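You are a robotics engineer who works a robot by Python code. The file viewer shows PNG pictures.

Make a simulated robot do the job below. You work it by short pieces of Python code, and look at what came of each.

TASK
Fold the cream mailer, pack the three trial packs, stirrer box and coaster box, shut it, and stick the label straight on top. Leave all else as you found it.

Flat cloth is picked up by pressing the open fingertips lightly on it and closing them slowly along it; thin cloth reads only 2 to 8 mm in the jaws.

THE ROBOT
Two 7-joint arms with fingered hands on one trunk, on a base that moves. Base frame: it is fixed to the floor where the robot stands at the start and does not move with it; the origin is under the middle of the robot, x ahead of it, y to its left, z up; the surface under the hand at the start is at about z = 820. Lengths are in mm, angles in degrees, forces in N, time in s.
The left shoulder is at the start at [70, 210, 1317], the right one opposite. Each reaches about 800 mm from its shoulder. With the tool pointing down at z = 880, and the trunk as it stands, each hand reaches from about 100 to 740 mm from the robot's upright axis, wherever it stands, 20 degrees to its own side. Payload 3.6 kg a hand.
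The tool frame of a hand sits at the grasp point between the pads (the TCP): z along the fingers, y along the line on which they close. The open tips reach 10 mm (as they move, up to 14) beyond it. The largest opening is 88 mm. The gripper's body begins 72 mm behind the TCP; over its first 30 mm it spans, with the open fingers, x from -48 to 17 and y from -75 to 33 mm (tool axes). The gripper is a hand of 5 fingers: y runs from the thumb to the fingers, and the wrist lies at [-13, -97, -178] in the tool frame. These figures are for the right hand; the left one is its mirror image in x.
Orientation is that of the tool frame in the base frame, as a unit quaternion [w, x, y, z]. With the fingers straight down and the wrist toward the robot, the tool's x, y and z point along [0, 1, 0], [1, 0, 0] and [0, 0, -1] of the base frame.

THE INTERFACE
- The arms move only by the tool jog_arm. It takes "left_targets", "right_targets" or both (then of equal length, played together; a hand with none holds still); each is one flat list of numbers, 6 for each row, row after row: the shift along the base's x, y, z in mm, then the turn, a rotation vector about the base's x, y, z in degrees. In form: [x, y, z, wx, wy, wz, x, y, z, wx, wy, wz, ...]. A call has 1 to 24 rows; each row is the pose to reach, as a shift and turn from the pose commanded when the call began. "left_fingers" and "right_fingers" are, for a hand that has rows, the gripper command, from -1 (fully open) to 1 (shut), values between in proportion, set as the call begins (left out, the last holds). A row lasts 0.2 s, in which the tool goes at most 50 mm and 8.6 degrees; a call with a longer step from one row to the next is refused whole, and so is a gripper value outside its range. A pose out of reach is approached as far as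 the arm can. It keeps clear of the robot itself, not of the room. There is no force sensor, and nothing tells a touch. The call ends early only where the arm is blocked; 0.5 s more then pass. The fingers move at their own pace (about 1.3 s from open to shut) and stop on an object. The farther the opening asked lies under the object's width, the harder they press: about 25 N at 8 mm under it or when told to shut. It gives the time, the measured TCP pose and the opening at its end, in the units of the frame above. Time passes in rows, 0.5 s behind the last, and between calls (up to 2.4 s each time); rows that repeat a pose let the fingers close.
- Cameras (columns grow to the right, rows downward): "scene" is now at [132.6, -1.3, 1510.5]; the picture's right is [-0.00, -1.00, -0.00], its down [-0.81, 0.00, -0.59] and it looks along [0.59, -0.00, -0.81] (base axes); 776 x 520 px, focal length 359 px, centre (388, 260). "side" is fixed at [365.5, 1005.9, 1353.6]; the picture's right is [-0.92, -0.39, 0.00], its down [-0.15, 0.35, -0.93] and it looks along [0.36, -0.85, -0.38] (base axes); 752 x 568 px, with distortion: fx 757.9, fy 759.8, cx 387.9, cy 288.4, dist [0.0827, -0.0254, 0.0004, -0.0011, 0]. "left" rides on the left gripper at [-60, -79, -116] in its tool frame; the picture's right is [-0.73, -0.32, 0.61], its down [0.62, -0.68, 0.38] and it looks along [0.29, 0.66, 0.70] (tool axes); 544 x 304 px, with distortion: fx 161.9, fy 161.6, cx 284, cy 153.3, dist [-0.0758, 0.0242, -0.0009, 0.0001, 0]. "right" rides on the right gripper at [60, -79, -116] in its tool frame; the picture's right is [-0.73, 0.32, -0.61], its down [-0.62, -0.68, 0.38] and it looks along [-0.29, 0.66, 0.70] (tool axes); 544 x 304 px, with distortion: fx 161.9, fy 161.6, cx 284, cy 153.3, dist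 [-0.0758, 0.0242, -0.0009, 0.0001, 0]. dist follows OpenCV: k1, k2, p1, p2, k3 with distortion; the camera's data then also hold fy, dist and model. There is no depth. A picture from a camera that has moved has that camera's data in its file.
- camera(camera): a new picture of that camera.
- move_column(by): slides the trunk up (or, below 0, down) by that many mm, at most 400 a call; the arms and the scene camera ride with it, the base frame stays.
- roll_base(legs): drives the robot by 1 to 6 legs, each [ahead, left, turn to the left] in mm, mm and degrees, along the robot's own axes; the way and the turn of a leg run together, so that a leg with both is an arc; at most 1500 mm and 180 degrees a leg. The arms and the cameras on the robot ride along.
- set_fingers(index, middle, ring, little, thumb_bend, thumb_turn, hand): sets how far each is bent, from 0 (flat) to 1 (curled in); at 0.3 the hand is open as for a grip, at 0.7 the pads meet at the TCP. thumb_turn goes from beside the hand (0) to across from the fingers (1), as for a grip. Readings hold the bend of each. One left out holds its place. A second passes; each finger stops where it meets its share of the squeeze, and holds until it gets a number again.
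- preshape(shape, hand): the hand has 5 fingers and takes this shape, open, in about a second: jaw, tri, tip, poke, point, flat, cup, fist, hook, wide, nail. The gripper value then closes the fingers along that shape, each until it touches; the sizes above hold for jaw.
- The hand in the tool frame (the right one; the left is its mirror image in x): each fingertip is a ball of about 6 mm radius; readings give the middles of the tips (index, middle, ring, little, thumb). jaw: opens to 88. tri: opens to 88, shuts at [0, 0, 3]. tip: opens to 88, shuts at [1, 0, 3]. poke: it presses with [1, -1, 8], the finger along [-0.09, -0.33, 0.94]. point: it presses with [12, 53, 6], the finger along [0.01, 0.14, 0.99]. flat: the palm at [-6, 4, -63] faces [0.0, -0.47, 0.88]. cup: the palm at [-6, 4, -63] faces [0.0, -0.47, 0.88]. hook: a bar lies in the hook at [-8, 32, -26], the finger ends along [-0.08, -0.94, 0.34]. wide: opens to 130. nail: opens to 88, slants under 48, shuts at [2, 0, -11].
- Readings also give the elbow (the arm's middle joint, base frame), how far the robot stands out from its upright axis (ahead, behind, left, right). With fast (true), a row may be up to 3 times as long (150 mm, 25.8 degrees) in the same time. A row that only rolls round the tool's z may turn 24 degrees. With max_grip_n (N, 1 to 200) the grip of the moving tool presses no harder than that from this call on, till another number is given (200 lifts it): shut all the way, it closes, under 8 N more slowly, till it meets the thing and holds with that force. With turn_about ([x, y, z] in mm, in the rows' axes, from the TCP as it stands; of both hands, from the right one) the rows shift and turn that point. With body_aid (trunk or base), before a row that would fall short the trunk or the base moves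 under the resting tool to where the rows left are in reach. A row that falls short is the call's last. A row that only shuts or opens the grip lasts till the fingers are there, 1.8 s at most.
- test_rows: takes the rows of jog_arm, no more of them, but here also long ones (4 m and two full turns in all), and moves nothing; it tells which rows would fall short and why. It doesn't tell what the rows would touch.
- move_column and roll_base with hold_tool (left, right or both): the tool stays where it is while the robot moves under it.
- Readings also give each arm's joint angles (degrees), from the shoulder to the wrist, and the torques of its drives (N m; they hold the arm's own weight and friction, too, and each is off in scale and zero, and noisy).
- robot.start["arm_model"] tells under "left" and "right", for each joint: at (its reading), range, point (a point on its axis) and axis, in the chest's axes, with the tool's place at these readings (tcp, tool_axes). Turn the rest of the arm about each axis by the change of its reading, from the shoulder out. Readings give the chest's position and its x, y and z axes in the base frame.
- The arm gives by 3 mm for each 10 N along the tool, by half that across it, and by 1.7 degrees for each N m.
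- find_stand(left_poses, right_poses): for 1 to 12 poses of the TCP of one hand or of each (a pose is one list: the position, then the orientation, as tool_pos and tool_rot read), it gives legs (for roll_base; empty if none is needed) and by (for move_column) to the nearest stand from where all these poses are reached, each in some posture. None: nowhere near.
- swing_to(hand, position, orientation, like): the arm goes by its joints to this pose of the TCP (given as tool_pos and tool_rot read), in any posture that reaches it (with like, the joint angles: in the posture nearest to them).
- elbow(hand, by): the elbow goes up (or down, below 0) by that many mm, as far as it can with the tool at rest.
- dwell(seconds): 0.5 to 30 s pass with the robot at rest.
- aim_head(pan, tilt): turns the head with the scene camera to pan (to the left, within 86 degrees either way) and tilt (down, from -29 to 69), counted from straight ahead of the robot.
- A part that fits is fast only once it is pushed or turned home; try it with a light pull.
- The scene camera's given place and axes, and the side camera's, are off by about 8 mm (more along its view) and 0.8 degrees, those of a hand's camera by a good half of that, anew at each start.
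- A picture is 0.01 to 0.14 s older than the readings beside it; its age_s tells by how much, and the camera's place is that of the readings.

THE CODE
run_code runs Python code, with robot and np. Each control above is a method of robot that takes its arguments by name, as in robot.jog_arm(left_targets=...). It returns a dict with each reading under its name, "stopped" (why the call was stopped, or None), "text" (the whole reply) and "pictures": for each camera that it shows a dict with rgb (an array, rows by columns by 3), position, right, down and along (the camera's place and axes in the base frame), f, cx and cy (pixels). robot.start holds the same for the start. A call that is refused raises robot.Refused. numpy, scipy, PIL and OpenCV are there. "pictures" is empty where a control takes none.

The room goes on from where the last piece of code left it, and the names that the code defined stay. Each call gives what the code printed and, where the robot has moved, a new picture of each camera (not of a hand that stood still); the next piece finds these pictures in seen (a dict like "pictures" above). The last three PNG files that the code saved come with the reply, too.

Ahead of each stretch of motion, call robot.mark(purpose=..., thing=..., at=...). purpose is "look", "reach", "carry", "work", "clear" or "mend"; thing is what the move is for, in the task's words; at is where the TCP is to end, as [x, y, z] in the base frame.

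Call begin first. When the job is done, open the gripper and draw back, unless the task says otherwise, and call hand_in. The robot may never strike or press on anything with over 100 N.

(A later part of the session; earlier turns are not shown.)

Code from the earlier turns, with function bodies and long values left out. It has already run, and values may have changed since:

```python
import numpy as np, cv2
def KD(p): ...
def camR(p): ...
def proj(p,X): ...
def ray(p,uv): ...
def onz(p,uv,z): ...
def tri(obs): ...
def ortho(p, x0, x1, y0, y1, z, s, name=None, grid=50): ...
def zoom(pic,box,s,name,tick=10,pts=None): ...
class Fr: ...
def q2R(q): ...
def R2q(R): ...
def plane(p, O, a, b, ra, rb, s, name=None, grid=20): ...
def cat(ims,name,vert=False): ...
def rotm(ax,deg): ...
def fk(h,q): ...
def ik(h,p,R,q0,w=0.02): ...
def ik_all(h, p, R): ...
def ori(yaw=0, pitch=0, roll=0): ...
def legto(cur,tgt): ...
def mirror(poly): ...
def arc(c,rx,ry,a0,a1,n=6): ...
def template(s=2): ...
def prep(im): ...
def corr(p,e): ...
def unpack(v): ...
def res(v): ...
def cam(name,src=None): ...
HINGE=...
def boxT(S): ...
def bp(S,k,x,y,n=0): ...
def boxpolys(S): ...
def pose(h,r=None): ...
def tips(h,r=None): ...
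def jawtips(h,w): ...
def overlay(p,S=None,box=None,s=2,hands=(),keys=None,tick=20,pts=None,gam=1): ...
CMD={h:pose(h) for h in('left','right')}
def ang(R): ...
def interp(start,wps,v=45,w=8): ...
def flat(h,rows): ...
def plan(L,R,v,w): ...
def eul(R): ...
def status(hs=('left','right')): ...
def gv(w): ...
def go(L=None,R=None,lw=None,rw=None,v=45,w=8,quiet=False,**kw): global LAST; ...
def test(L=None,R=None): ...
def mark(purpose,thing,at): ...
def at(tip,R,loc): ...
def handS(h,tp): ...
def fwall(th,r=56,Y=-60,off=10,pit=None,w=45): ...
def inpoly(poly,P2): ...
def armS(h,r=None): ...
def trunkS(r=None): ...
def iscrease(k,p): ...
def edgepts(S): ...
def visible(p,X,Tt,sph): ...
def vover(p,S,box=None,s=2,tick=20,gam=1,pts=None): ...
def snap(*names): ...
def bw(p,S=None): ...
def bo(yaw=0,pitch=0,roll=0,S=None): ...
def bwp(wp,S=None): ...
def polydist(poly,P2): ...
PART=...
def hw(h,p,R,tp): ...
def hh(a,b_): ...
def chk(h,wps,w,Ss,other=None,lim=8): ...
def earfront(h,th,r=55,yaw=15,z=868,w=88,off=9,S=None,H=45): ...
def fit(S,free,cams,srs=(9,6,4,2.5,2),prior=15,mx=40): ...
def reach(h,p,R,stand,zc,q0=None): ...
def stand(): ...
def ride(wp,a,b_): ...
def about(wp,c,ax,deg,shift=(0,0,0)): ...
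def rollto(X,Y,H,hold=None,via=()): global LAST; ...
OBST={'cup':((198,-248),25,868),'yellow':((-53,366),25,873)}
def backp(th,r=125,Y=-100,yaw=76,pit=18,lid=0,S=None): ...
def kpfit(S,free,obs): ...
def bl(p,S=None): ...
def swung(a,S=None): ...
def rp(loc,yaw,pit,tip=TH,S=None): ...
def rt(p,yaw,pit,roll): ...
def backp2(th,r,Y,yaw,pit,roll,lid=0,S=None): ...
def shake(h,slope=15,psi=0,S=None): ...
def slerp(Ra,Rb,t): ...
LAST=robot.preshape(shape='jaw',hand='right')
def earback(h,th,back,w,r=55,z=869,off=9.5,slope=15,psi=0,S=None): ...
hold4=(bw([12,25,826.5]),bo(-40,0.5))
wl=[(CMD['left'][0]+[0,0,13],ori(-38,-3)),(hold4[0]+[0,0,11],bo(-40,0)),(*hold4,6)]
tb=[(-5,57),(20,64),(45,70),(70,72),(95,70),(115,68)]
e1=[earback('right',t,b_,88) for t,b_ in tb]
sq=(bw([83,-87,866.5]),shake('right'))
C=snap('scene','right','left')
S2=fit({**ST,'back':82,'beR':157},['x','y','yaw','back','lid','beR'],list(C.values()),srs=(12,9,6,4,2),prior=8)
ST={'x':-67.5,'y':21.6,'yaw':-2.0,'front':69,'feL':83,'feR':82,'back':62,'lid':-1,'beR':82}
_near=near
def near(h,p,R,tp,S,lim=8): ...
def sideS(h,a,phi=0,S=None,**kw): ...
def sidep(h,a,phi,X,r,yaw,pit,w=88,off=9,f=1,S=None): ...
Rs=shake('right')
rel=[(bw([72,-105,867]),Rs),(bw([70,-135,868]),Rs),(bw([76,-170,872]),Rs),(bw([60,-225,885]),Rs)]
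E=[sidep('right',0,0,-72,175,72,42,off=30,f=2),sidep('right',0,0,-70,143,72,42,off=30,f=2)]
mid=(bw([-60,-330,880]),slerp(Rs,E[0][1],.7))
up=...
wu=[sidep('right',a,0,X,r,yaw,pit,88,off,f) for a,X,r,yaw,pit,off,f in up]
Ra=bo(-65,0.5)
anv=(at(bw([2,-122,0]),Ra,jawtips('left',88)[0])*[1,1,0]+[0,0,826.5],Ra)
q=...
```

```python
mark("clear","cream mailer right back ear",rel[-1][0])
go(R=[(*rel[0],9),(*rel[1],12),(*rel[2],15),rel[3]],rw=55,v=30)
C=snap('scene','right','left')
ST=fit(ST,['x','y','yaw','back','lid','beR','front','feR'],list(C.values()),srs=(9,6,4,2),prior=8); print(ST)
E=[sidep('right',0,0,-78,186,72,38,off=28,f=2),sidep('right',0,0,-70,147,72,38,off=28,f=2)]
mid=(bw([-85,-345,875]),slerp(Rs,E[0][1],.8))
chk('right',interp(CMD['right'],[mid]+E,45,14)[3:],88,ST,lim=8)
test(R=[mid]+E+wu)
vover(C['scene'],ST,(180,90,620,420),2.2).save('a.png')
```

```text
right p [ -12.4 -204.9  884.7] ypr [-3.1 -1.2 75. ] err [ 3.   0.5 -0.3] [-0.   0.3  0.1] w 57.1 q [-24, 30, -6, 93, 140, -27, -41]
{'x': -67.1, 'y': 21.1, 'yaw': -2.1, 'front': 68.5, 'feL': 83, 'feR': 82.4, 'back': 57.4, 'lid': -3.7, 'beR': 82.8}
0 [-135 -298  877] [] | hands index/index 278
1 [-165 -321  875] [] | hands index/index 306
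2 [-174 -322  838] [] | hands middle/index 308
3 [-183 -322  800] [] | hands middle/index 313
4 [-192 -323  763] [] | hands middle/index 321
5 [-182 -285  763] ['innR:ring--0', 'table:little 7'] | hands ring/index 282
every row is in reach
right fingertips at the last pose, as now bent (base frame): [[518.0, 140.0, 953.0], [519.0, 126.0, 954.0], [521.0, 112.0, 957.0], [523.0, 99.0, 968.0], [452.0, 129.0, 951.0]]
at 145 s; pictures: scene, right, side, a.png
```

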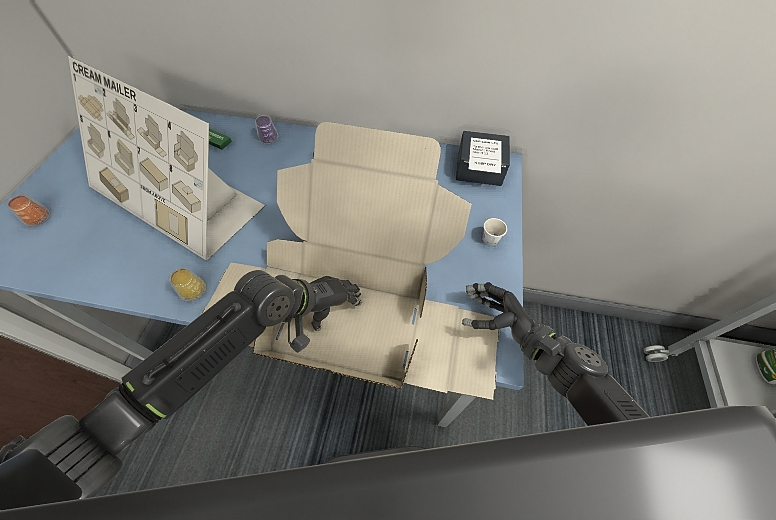

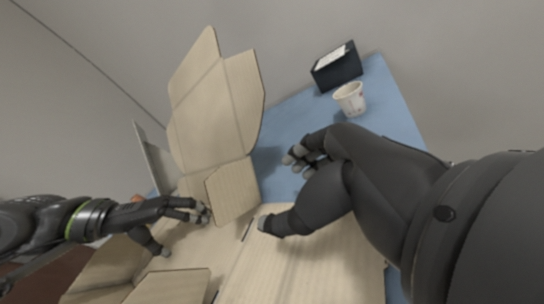

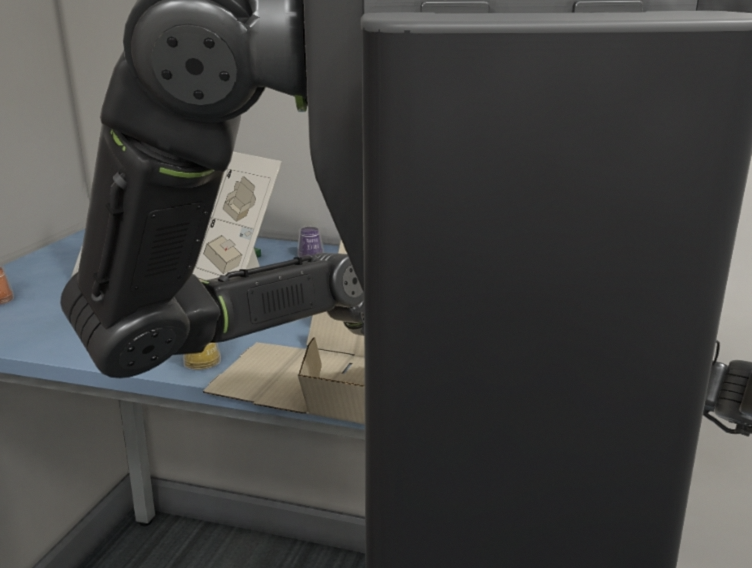

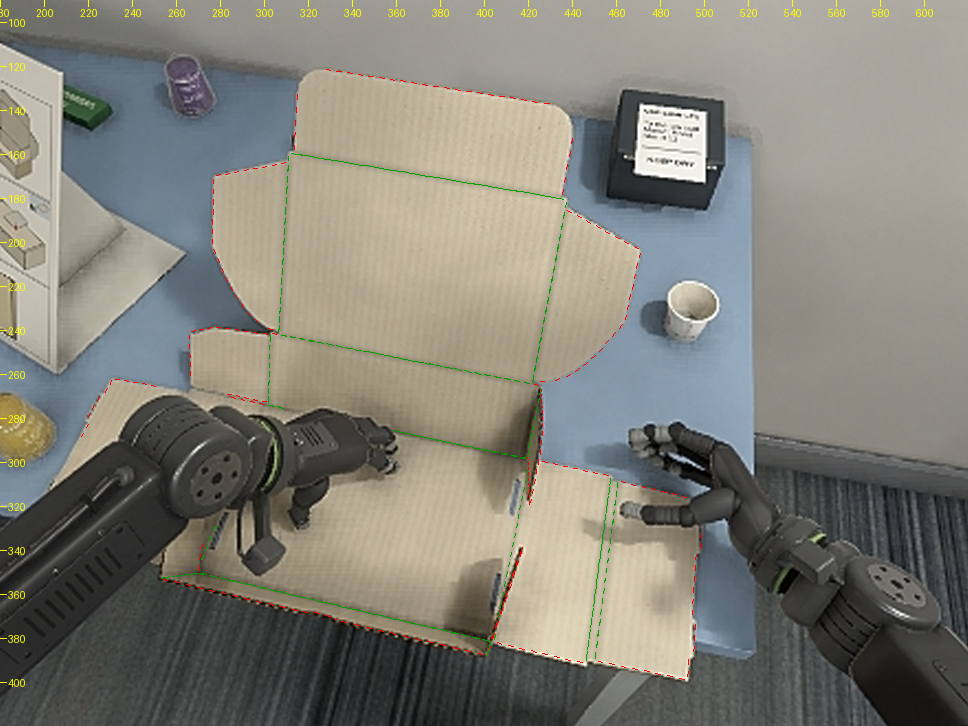

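```python
Ra=bo(-65,0.5); anv=(at(bw([2,-122,0]),Ra,jawtips('left',88)[0])*[1,1,0]+[0,0,826],Ra)
wl=[(CMD['left'][0]+[0,0,11],CMD['left'][1]),(anv[0]+[0,0,11.5],Ra),(*anv,6)]
mark("reach","cream mailer right side flap",E[0][0])
go(L=wl,R=[mid,E[0]],rw=88,v=35)
C=snap('scene','right','left')
ST=fit(ST,['x','y','yaw','back','beR','front','feR'],list(C.values()),srs=(9,6,4,2),prior=8); print(ST)
cat([vover(C['scene'],ST,(250,200,600,450),2.6),vover(C['right'],ST,None,1.7,gam=.7)],'a.png',True)
print(np.array([bl(t) for t in tips('left')]).round(0),np.array([bl(t) for t in tips('right')]).round(0))
```

```text
left p [-85.5 -50.2 831. ] ypr [-66.9   1.7   0.1] err [-1.1  2.7  5. ] [-1.1 -0.5  0.2] w 81.0 q [23, 20, -61, 91, 52, -53, -37]
right p [-192.6 -324.6  762.1] ypr [70.  38.   0.1] err [-0.7 -1.2 -0.6] [0.1 0.1 0.1] w 82.1 q [-37, 22, 12, 71, 126, -71, -136]
{'x': -67.6, 'y': 21.4, 'yaw': -2.1, 'front': 69.3, 'feL': 83, 'feR': 81.3, 'back': 57.3, 'lid': -3.7, 'beR': 82.5}
[[   0. -118.  829.]
 [  14. -112.  828.]
 [  27. -108.  832.]
 [  37. -100.  849.]
 [ -36.  -26.  828.]] [[-104. -310.  791.]
 [ -91. -313.  791.]
 [ -78. -320.  793.]
 [ -69. -336.  803.]
 [-124. -388.  731.]]
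at 149 s; pictures: scene, right, left, side, a.png
```

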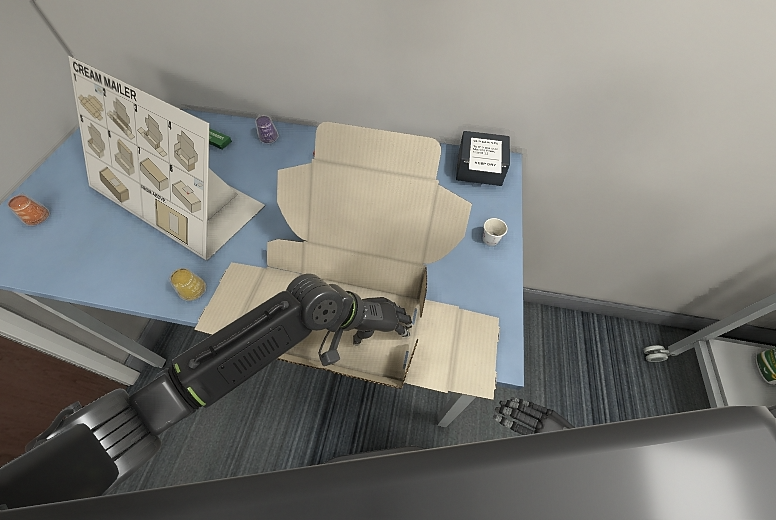

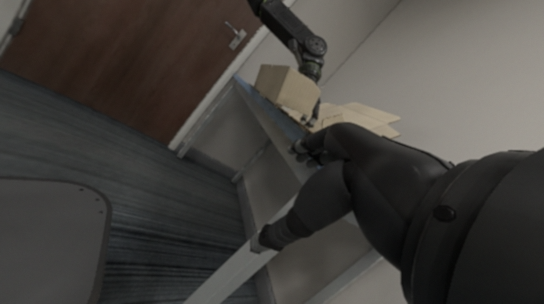

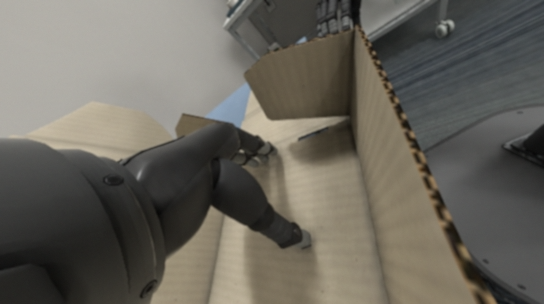

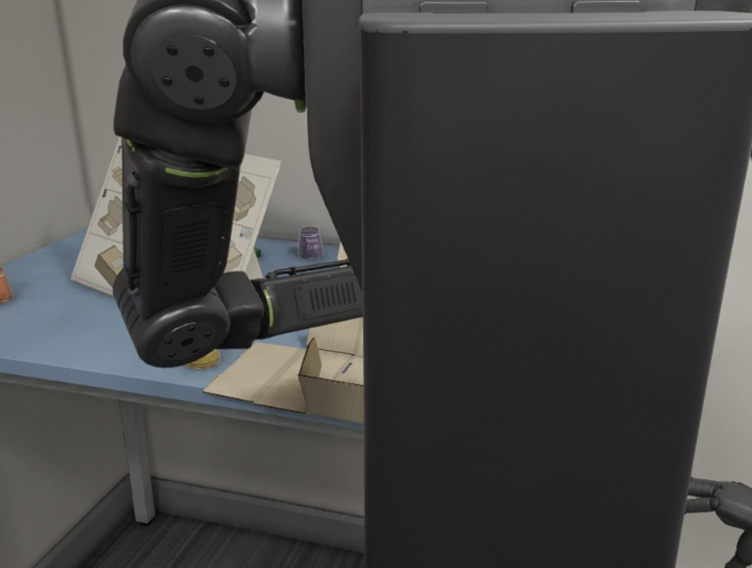

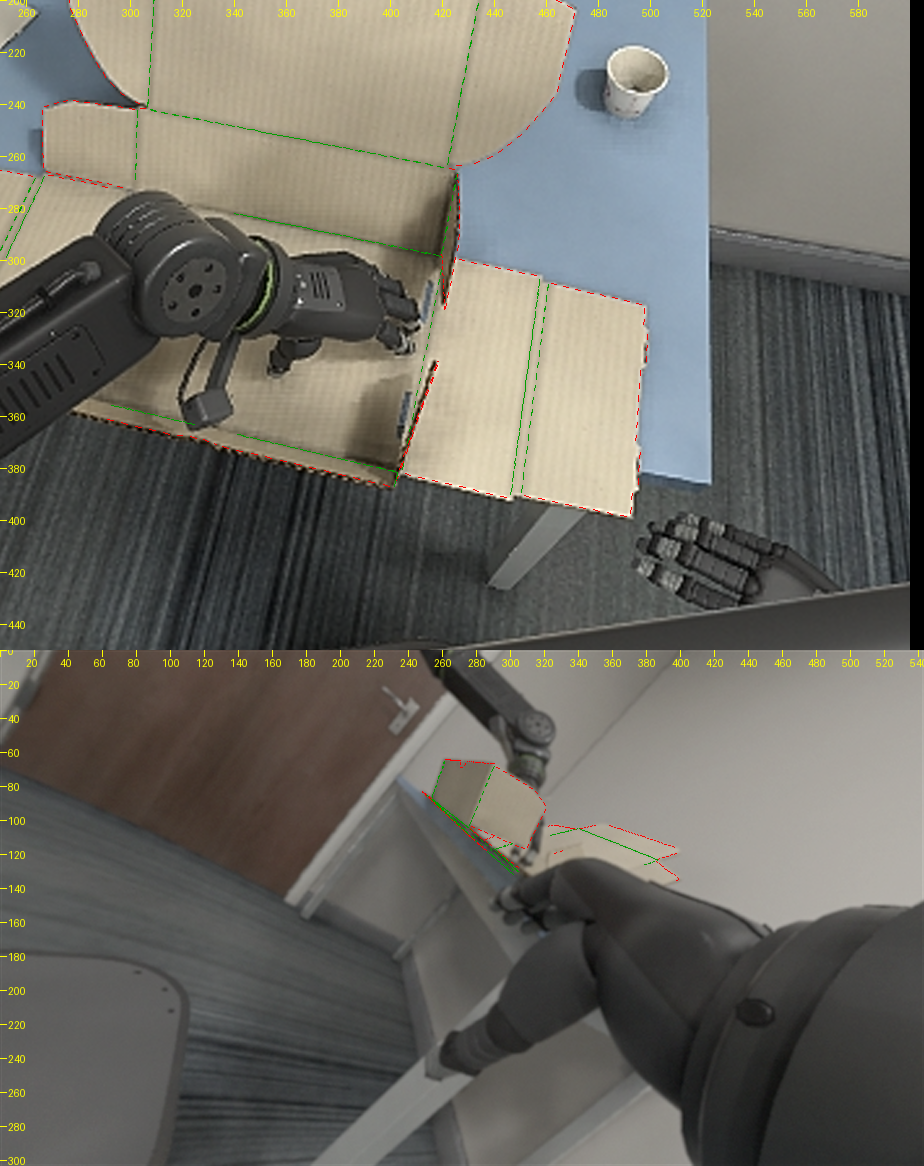

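```python
up=[(8,-70,145,74,38,23,2),(18,-66,144,78,37,17,2),(30,-50,142,82,32,14,2),(45,-25,140,86,25,13,1),(60,-8,138,88,17,12,1),(75,0,137,90,9,11,1),(89,3,136,90,3,9.5,1)]
wu=[sidep('right',a,0,X,r,yaw,pit,88,off,f) for a,X,r,yaw,pit,off,f in up]
E1=sidep('right',0,0,-70,148,72,38,off=28,f=2)
cl=CMD['left']
mark("work","cream mailer right side flap",wu[-1][0])
go(L=[(cl[0]+[0,-2,4],cl[1]),(cl[0]+[0,-4,3],cl[1]),(cl[0]+[0,-4,0],cl[1])],R=[(*E1,14)]+wu,v=24)
C=snap('scene','right','left')
S2=fit(sideS('right',88,2,feR=90,beR=90),['x','y','yaw','back','beR','front','feR','sideR','innR'],list(C.values()),srs=(9,6,4,2),prior=8); print(S2)
cat([vover(C['scene'],S2,(250,200,600,450),2.6),vover(C['left'],S2,None,1.7,gam=.7)],'a.png',True)
print(np.array([bl(t) for t in tips('left')]).round(0),np.array([bl(t) for t in tips('right')]).round(0),LAST['right_joint torques'])
```

```text
left p [-83.9 -58.4 830.6] ypr [-66.9   1.5  -0.1] err [ 0.5 -1.5  4.6] [-0.9 -0.3  0.2] w 77.1 q [23, 19, -62, 91, 51, -54, -36]
right p [ -80.9 -172.4  956.6] ypr [88.3  3.   0.1] err [-0.2  0.4 -1.1] [0.  0.1 0.4] w 81.8 q [-5, 51, -21, 129, 65, -62, -32]
unsure beR 217.4
{'x': -78.2, 'y': 22.6, 'yaw': 7.0, 'front': 71.7, 'feL': 83, 'feR': 77.7, 'back': 56.8, 'lid': -3.7, 'beR': 90, 'sideR': 81.5, 'stripR': 1.0, 'innR': 20.3}
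[[   2. -126.  829.]
 [  16. -122.  829.]
 [  29. -116.  832.]
 [  39. -109.  848.]
 [ -33.  -39.  828.]] [[ -11. -145.  957.]
 [   2. -143.  956.]
 [  16. -144.  959.]
 [  30. -148.  974.]
 [  -5. -245.  954.]] [4.3, 5.38, 3.53, 4.23, 0.45, 0.55, 0.05]
at 154 s; pictures: scene, right, left, side, a.png
```

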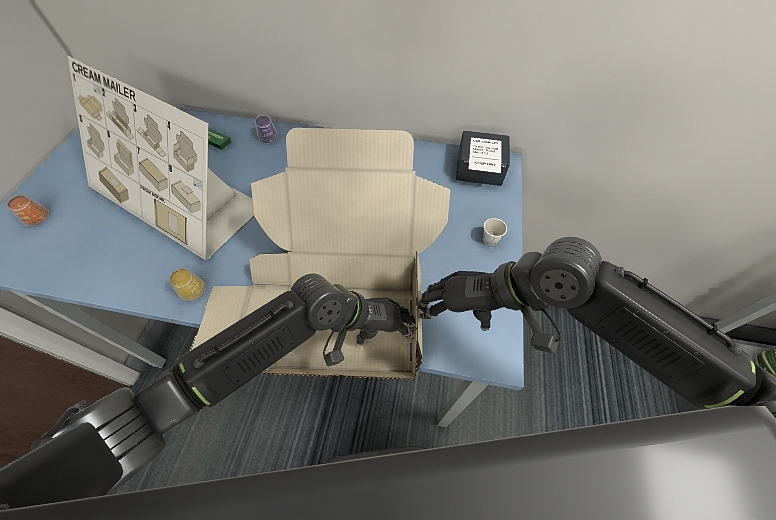

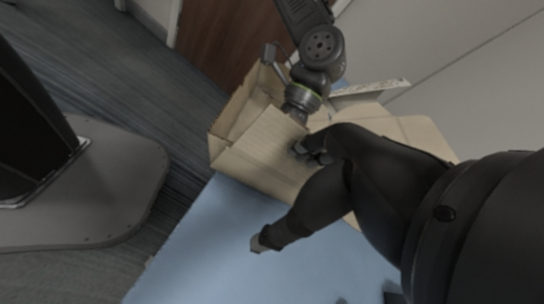

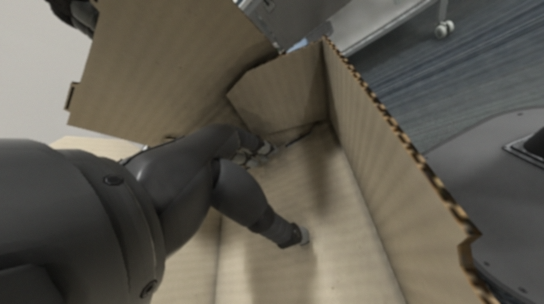

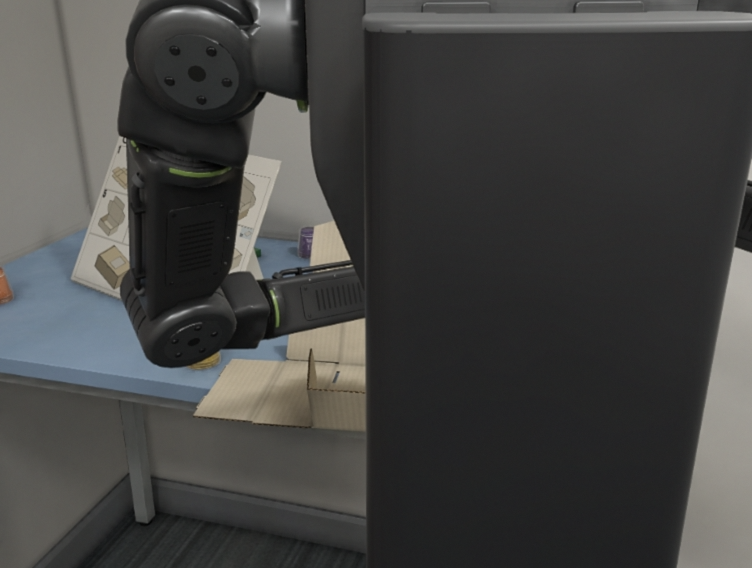

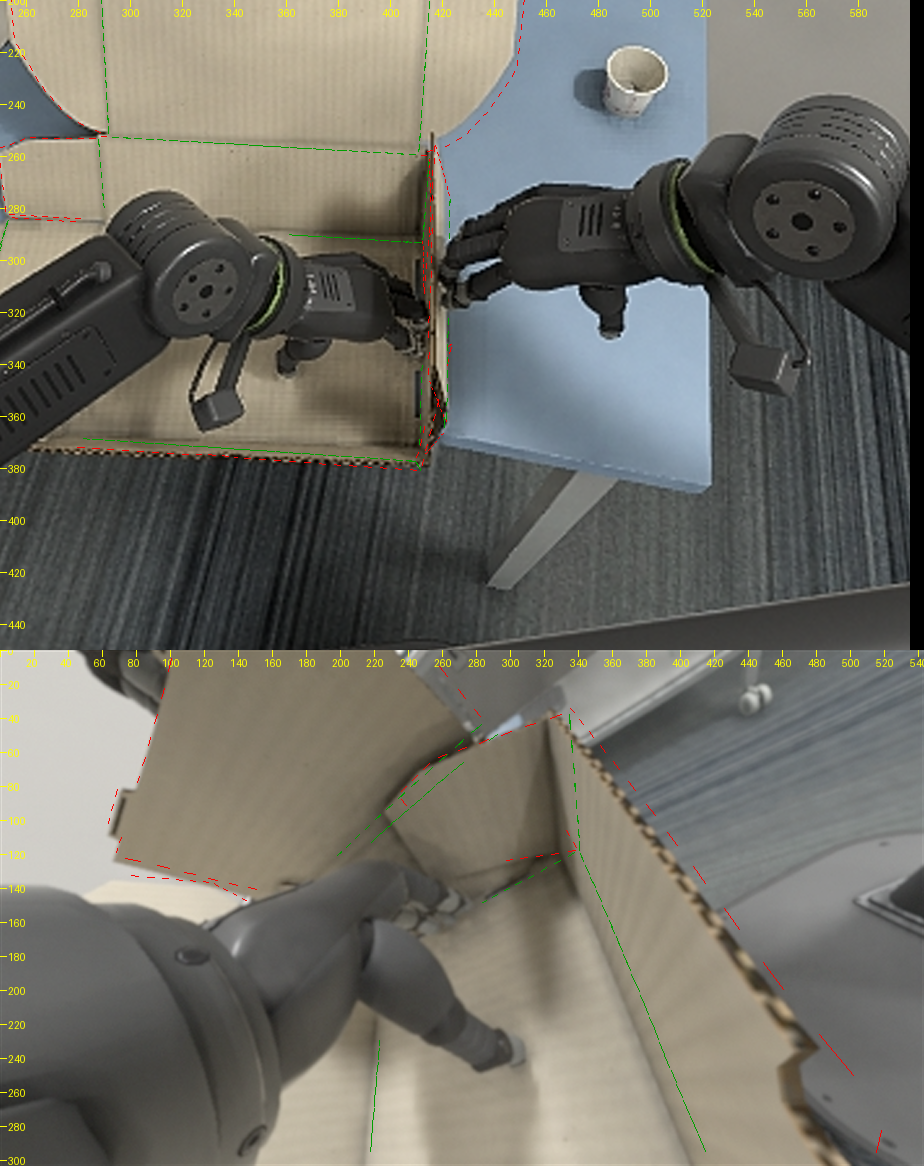

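```python
C={n:cam(n) for n in('scene','right','left','side')}; sc=C['scene']
S2=kpfit({**S2,'beR':85,'feR':85},['x','y','yaw','back','lid','front'],[(sc,('lid',333,121),(286,169)),(sc,('lid',333,-121),(413,175)),(sc,('innL',81,293),(213,287)),(sc,('back',165,121),(291,251)),(sc,('front',-165,-130),(413,378.5)),(sc,('wingL',302,190),(251.5,182)),(sc,('wingR',302,-190),(449,189))]); print(S2)
S2=fit(S2,['x','y','yaw','back','lid','front','tilt','roll','z'],list(C.values()),srs=(6,4,2),prior=8); print(S2)
S2=fit(S2,['sideR','stripR','innR','feR'],list(C.values()),srs=(9,6,4,2),prior=8); print(S2)
cat([vover(C['scene'],S2,(300,200,520,400),4),vover(C['left'],S2,None,1.7,gam=.7),vover(C['right'],S2,(150,30,450,260),3,gam=.7)],'a.png',True)
print(np.array([bl(t,S2) for t in tips('left')]).round(0),np.array([bl(t,S2) for t in tips('right')]).round(0))
```

```text
res 2.4
{'x': -77.4, 'y': 23.4, 'yaw': 8.3, 'front': 71.7, 'feL': 83, 'feR': 85, 'back': 49.0, 'lid': 4.0, 'beR': 85, 'sideR': 81.5, 'stripR': 1.0, 'innR': 20.3}
{'x': -74.9, 'y': 21.2, 'yaw': 8.5, 'front': 69.6, 'feL': 83, 'feR': 85, 'back': 55.8, 'lid': -3.2, 'beR': 85, 'sideR': 81.5, 'stripR': 1.0, 'innR': 20.3, 'tilt': -0.1, 'roll': 0.1, 'z': 0.7}
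unsure stripR -43.3
{'x': -74.9, 'y': 21.2, 'yaw': 8.5, 'front': 69.6, 'feL': 83, 'feR': 82.5, 'back': 55.8, 'lid': -3.2, 'beR': 85, 'sideR': 88.7, 'stripR': 1.0, 'innR': 53.0, 'tilt': -0.1, 'roll': 0.1, 'z': 0.7}
[[ -14. -125.  829.]
 [   1. -124.  829.]
 [  14. -121.  832.]
 [  26. -115.  848.]
 [ -32.  -33.  828.]] [[ -31. -141.  957.]
 [ -17. -142.  956.]
 [  -3. -145.  959.]
 [   9. -152.  974.]
 [ -43. -240.  954.]]
at 154 s; pictures: none, as the robot has not moved
```

```python
for k in('stripR','innR'):
    Q=fit({**S2,'stripR':0,'innR':0,k:12,'sideR':86},['sideR',k],list(C.values()),srs=(9,6,4,2),prior=8); print(k,Q['sideR'],Q[k])
S2=Q
cat([vover(C['left'],S2,(0,0,400,250),2.3,gam=.7),vover(C['right'],S2,(170,30,430,230),3.5,gam=.7)],'a.png',True)
vover(C['scene'],S2,(360,235,470,395),6).save('b.png')
```

```text
stripR 81.1 20.2
innR 82.0 20.5
at 154 s; pictures: a.png, b.png
```

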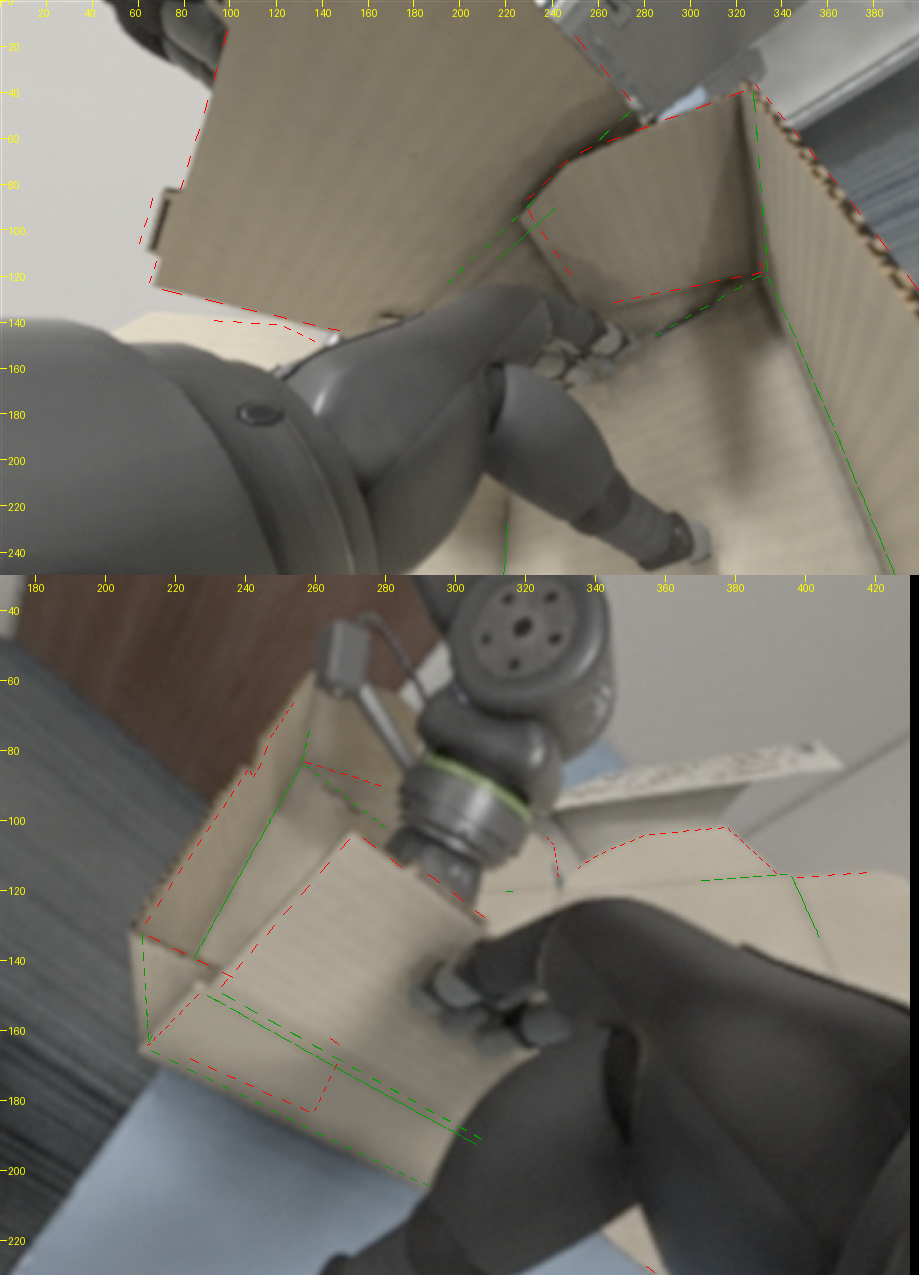

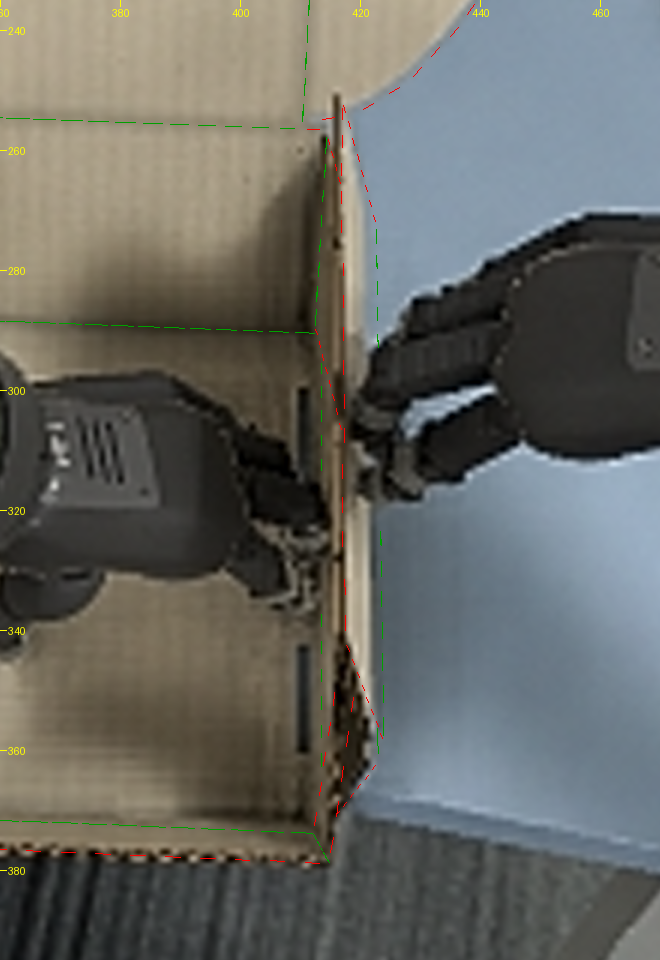

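```python
ST={'x':-75.3,'y':21.4,'yaw':8.5,'front':69.6,'feL':83,'feR':88,'back':56,'lid':-3,'beR':88}
ph=[(87,24,134),(89,37,132),(90,50,130)]
wf=[sidep('right',a,p,-15,r,90,2,88,9,1) for a,p,r in ph]
chk('right',wf,88,[sideS('right',a,p) for a,p,r in ph],lim=8)
print(near('left',*pose('left'),LAST['left_fingertips'],sideS('right',90,52),12))
mark("work","cream mailer right inner flap",wf[-1][0])
go(R=wf,v=10)
C=snap('scene','right','left')
S2=fit(sideS('right',90,50),['x','y','yaw','back','front','sideR','innR'],list(C.values()),srs=(9,6,4,2),prior=8); print(S2)
cat([vover(C['left'],S2,(0,0,400,250),2.3,gam=.7),vover(C['right'],S2,(170,30,430,230),3.5,gam=.7)],'a.png',True)
vover(C['scene'],S2,(330,235,470,395),5).save('b.png'); status(['left']); print(LAST['right_joint torques'])
```

```text
0 [ -73 -156  956] ['innR:middle-1'] | hands middle/palm 47
1 [ -75 -142  951] ['innR:middle-1'] | hands middle/palm 34
2 [ -77 -131  943] ['innR:middle-1'] | hands middle/palm 22
['base:thumb+-2', 'feR:index+-2', 'beR:ring+10', 'sideR:index+-2', 'innR:palm+9', 'table:thumb 1']
right p [ -76.1 -130.4  942.1] ypr [98.7  2.1  0. ] err [ 0.7  0.6 -0.6] [0.1 0.1 0.2] w 79.7 q [7, 44, -31, 122, 66, -68, -40]
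{'x': -75.2, 'y': 21.4, 'yaw': 8.5, 'front': 70.1, 'feL': 83, 'feR': 88, 'back': 55.7, 'lid': -3, 'beR': 88, 'sideR': 88.0, 'stripR': 25.0, 'innR': 25.4}
left p [-85.8 -57.3 831.5] ypr [-67.    1.3  -0. ] err [-1.3 -0.4  5.5] [-0.8 -0.3  0.1] w 77.0 q [23, 19, -62, 91, 51, -54, -36]
[6.09, 2.02, 2.3, 3.49, 0.45, 0.91, 0.09]
at 156 s; pictures: scene, right, side, a.png, b.png
```

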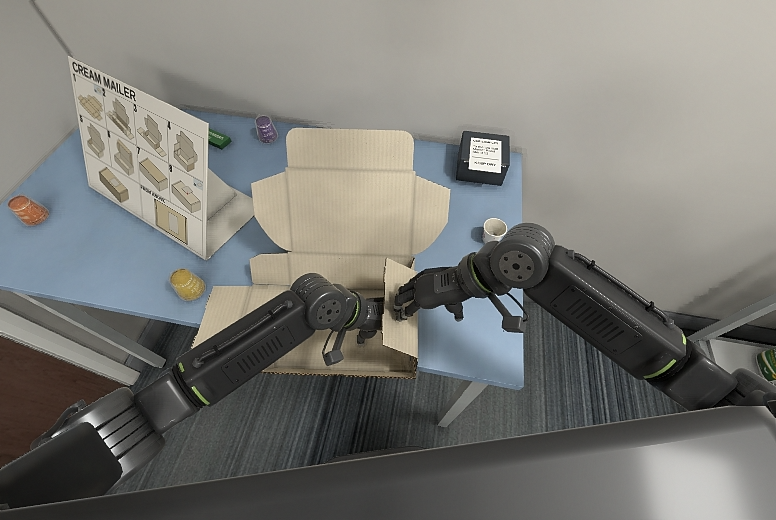

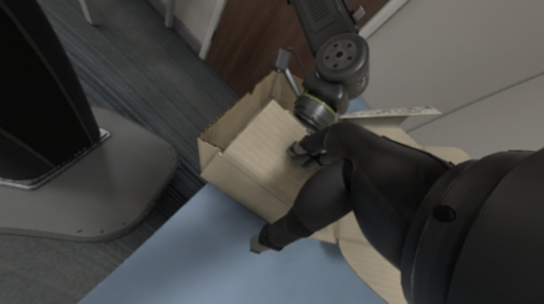

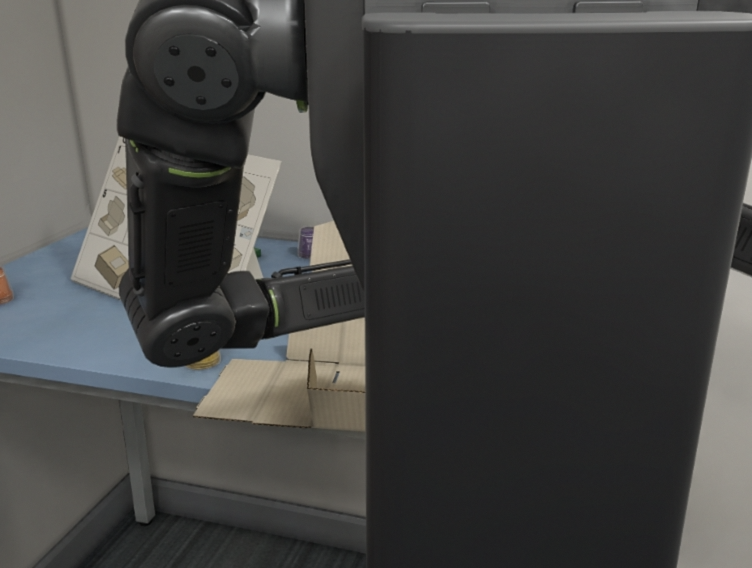

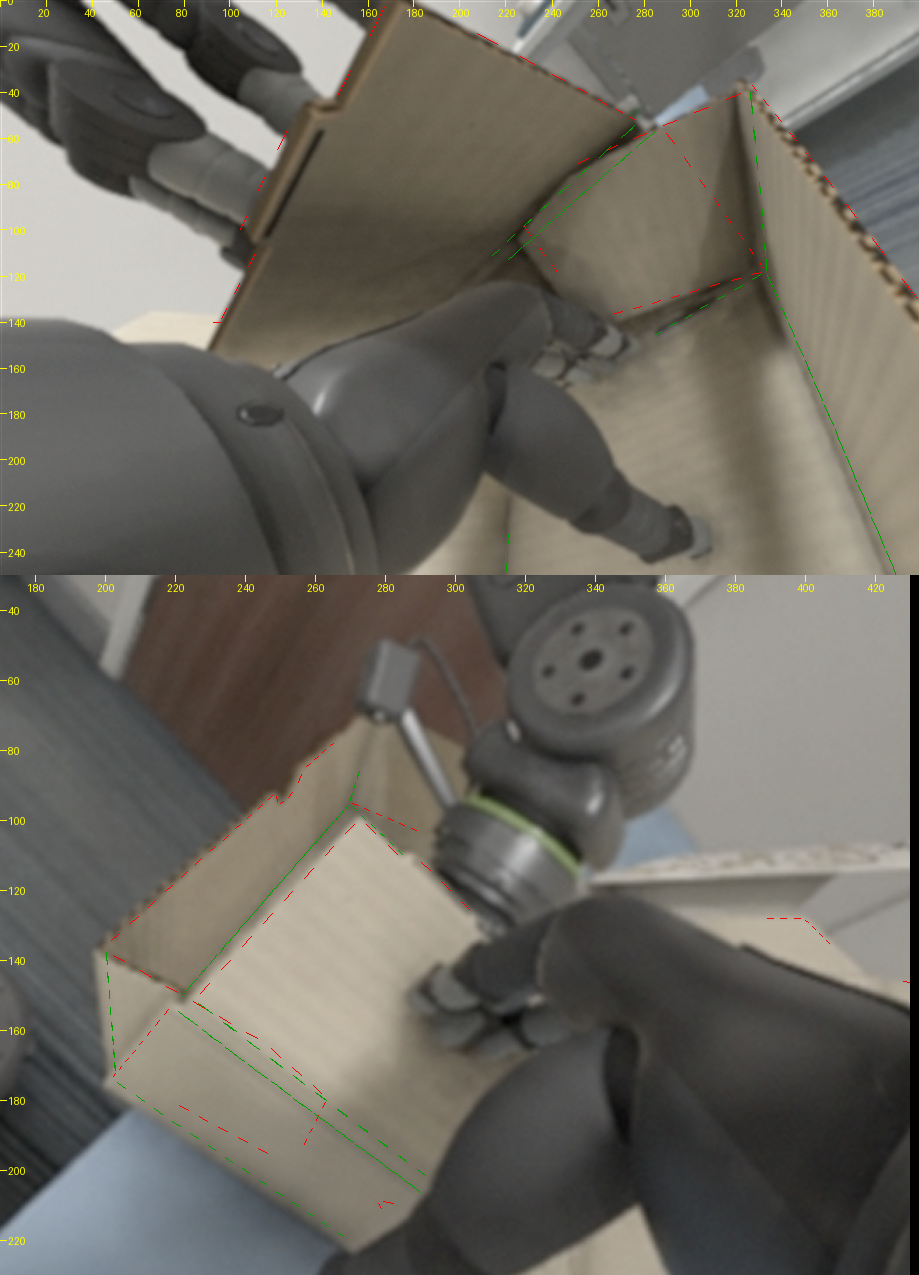

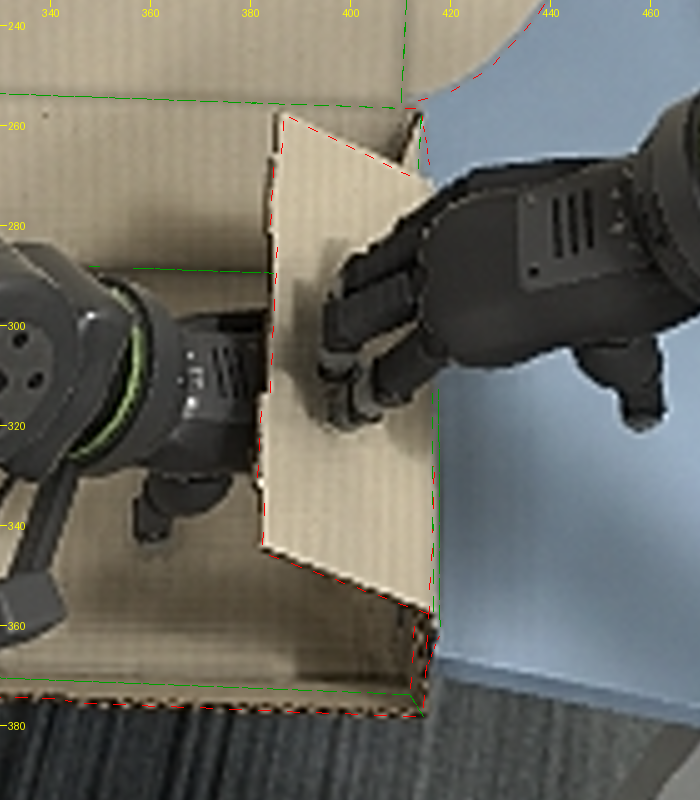

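```python
import inspect
status()
print(ST, S2)
```

```text
left p [-85.8 -57.3 831.5] ypr [-67.    1.3  -0. ] err [-1.3 -0.4  5.5] [-0.8 -0.3  0.1] w 77.0 q [23, 19, -62, 91, 51, -54, -36]
right p [ -76.1 -130.4  942.1] ypr [98.7  2.1  0. ] err [ 0.7  0.6 -0.6] [0.1 0.1 0.2] w 79.7 q [7, 44, -31, 122, 66, -68, -40]
{'x': -75.3, 'y': 21.4, 'yaw': 8.5, 'front': 69.6, 'feL': 83, 'feR': 88, 'back': 56, 'lid': -3, 'beR': 88} {'x': -75.2, 'y': 21.4, 'yaw': 8.5, 'front': 70.1, 'feL': 83, 'feR': 88, 'back': 55.7, 'lid': -3, 'beR': 88, 'sideR': 88.0, 'stripR': 25.0, 'innR': 25.4}
at 156 s; pictures: none, as the robot has not moved
```

```python
C=snap('scene','side','left','right')
vover(C['scene'],S2,s=2).save('a.png')
cat([vover(C['left'],S2,s=2),vover(C['right'],S2,s=2)],'b.png',True)
vover(C['side'],S2,s=2).save('c.png')
print(HINGE); print(OBST)
print(np.round(bl(pose('left')[0])), np.round([bl(t) for t in tips('left')]), np.round([bl(t) for t in tips('right')]))
```

```text
{'front': ('base', (-87, 0), (0, 1)), 'back': ('base', (87, 0), (0, -1)), 'lid': ('back', (165, 0), (0, -1)), 'tuck': ('lid', (333, 0), (0, -1)), 'feL': ('front', (0, 130), (1, 0)), 'beL': ('back', (0, 130), (1, 0)), 'sideL': ('base', (0, 132.5), (1, 0)), 'stripL': ('sideL', (0, 210), (1, 0)), 'innL': ('stripL', (0, 217), (1, 0)), 'wingL': ('lid', (0, 121.5), (1, 0)), 'feR': ('front', (0, -130), (-1, 0)), 'beR': ('back', (0, -130), (-1, 0)), 'sideR': ('base', (0, -132.5), (-1, 0)), 'stripR': ('sideR', (0, -210), (-1, 0)), 'innR': ('stripR', (0, -217), (-1, 0)), 'wingR': ('lid', (0, -121.5), (-1, 0))}
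{'cup': ((196, -250), 25, 868), 'yellow': ((-53, 366), 25, 873)}
[-22. -76. 832.] [[ -15. -123.  830.]
 [  -2. -122.  829.]
 [  13. -120.  833.]
 [  24. -114.  849.]
 [ -35.  -31.  828.]] [[ -29. -103.  941.]
 [ -14. -102.  940.]
 [  -0. -100.  944.]
 [  13. -104.  959.]
 [ -23. -201.  940.]]
at 159 s; pictures: a.png, b.png, c.png
```

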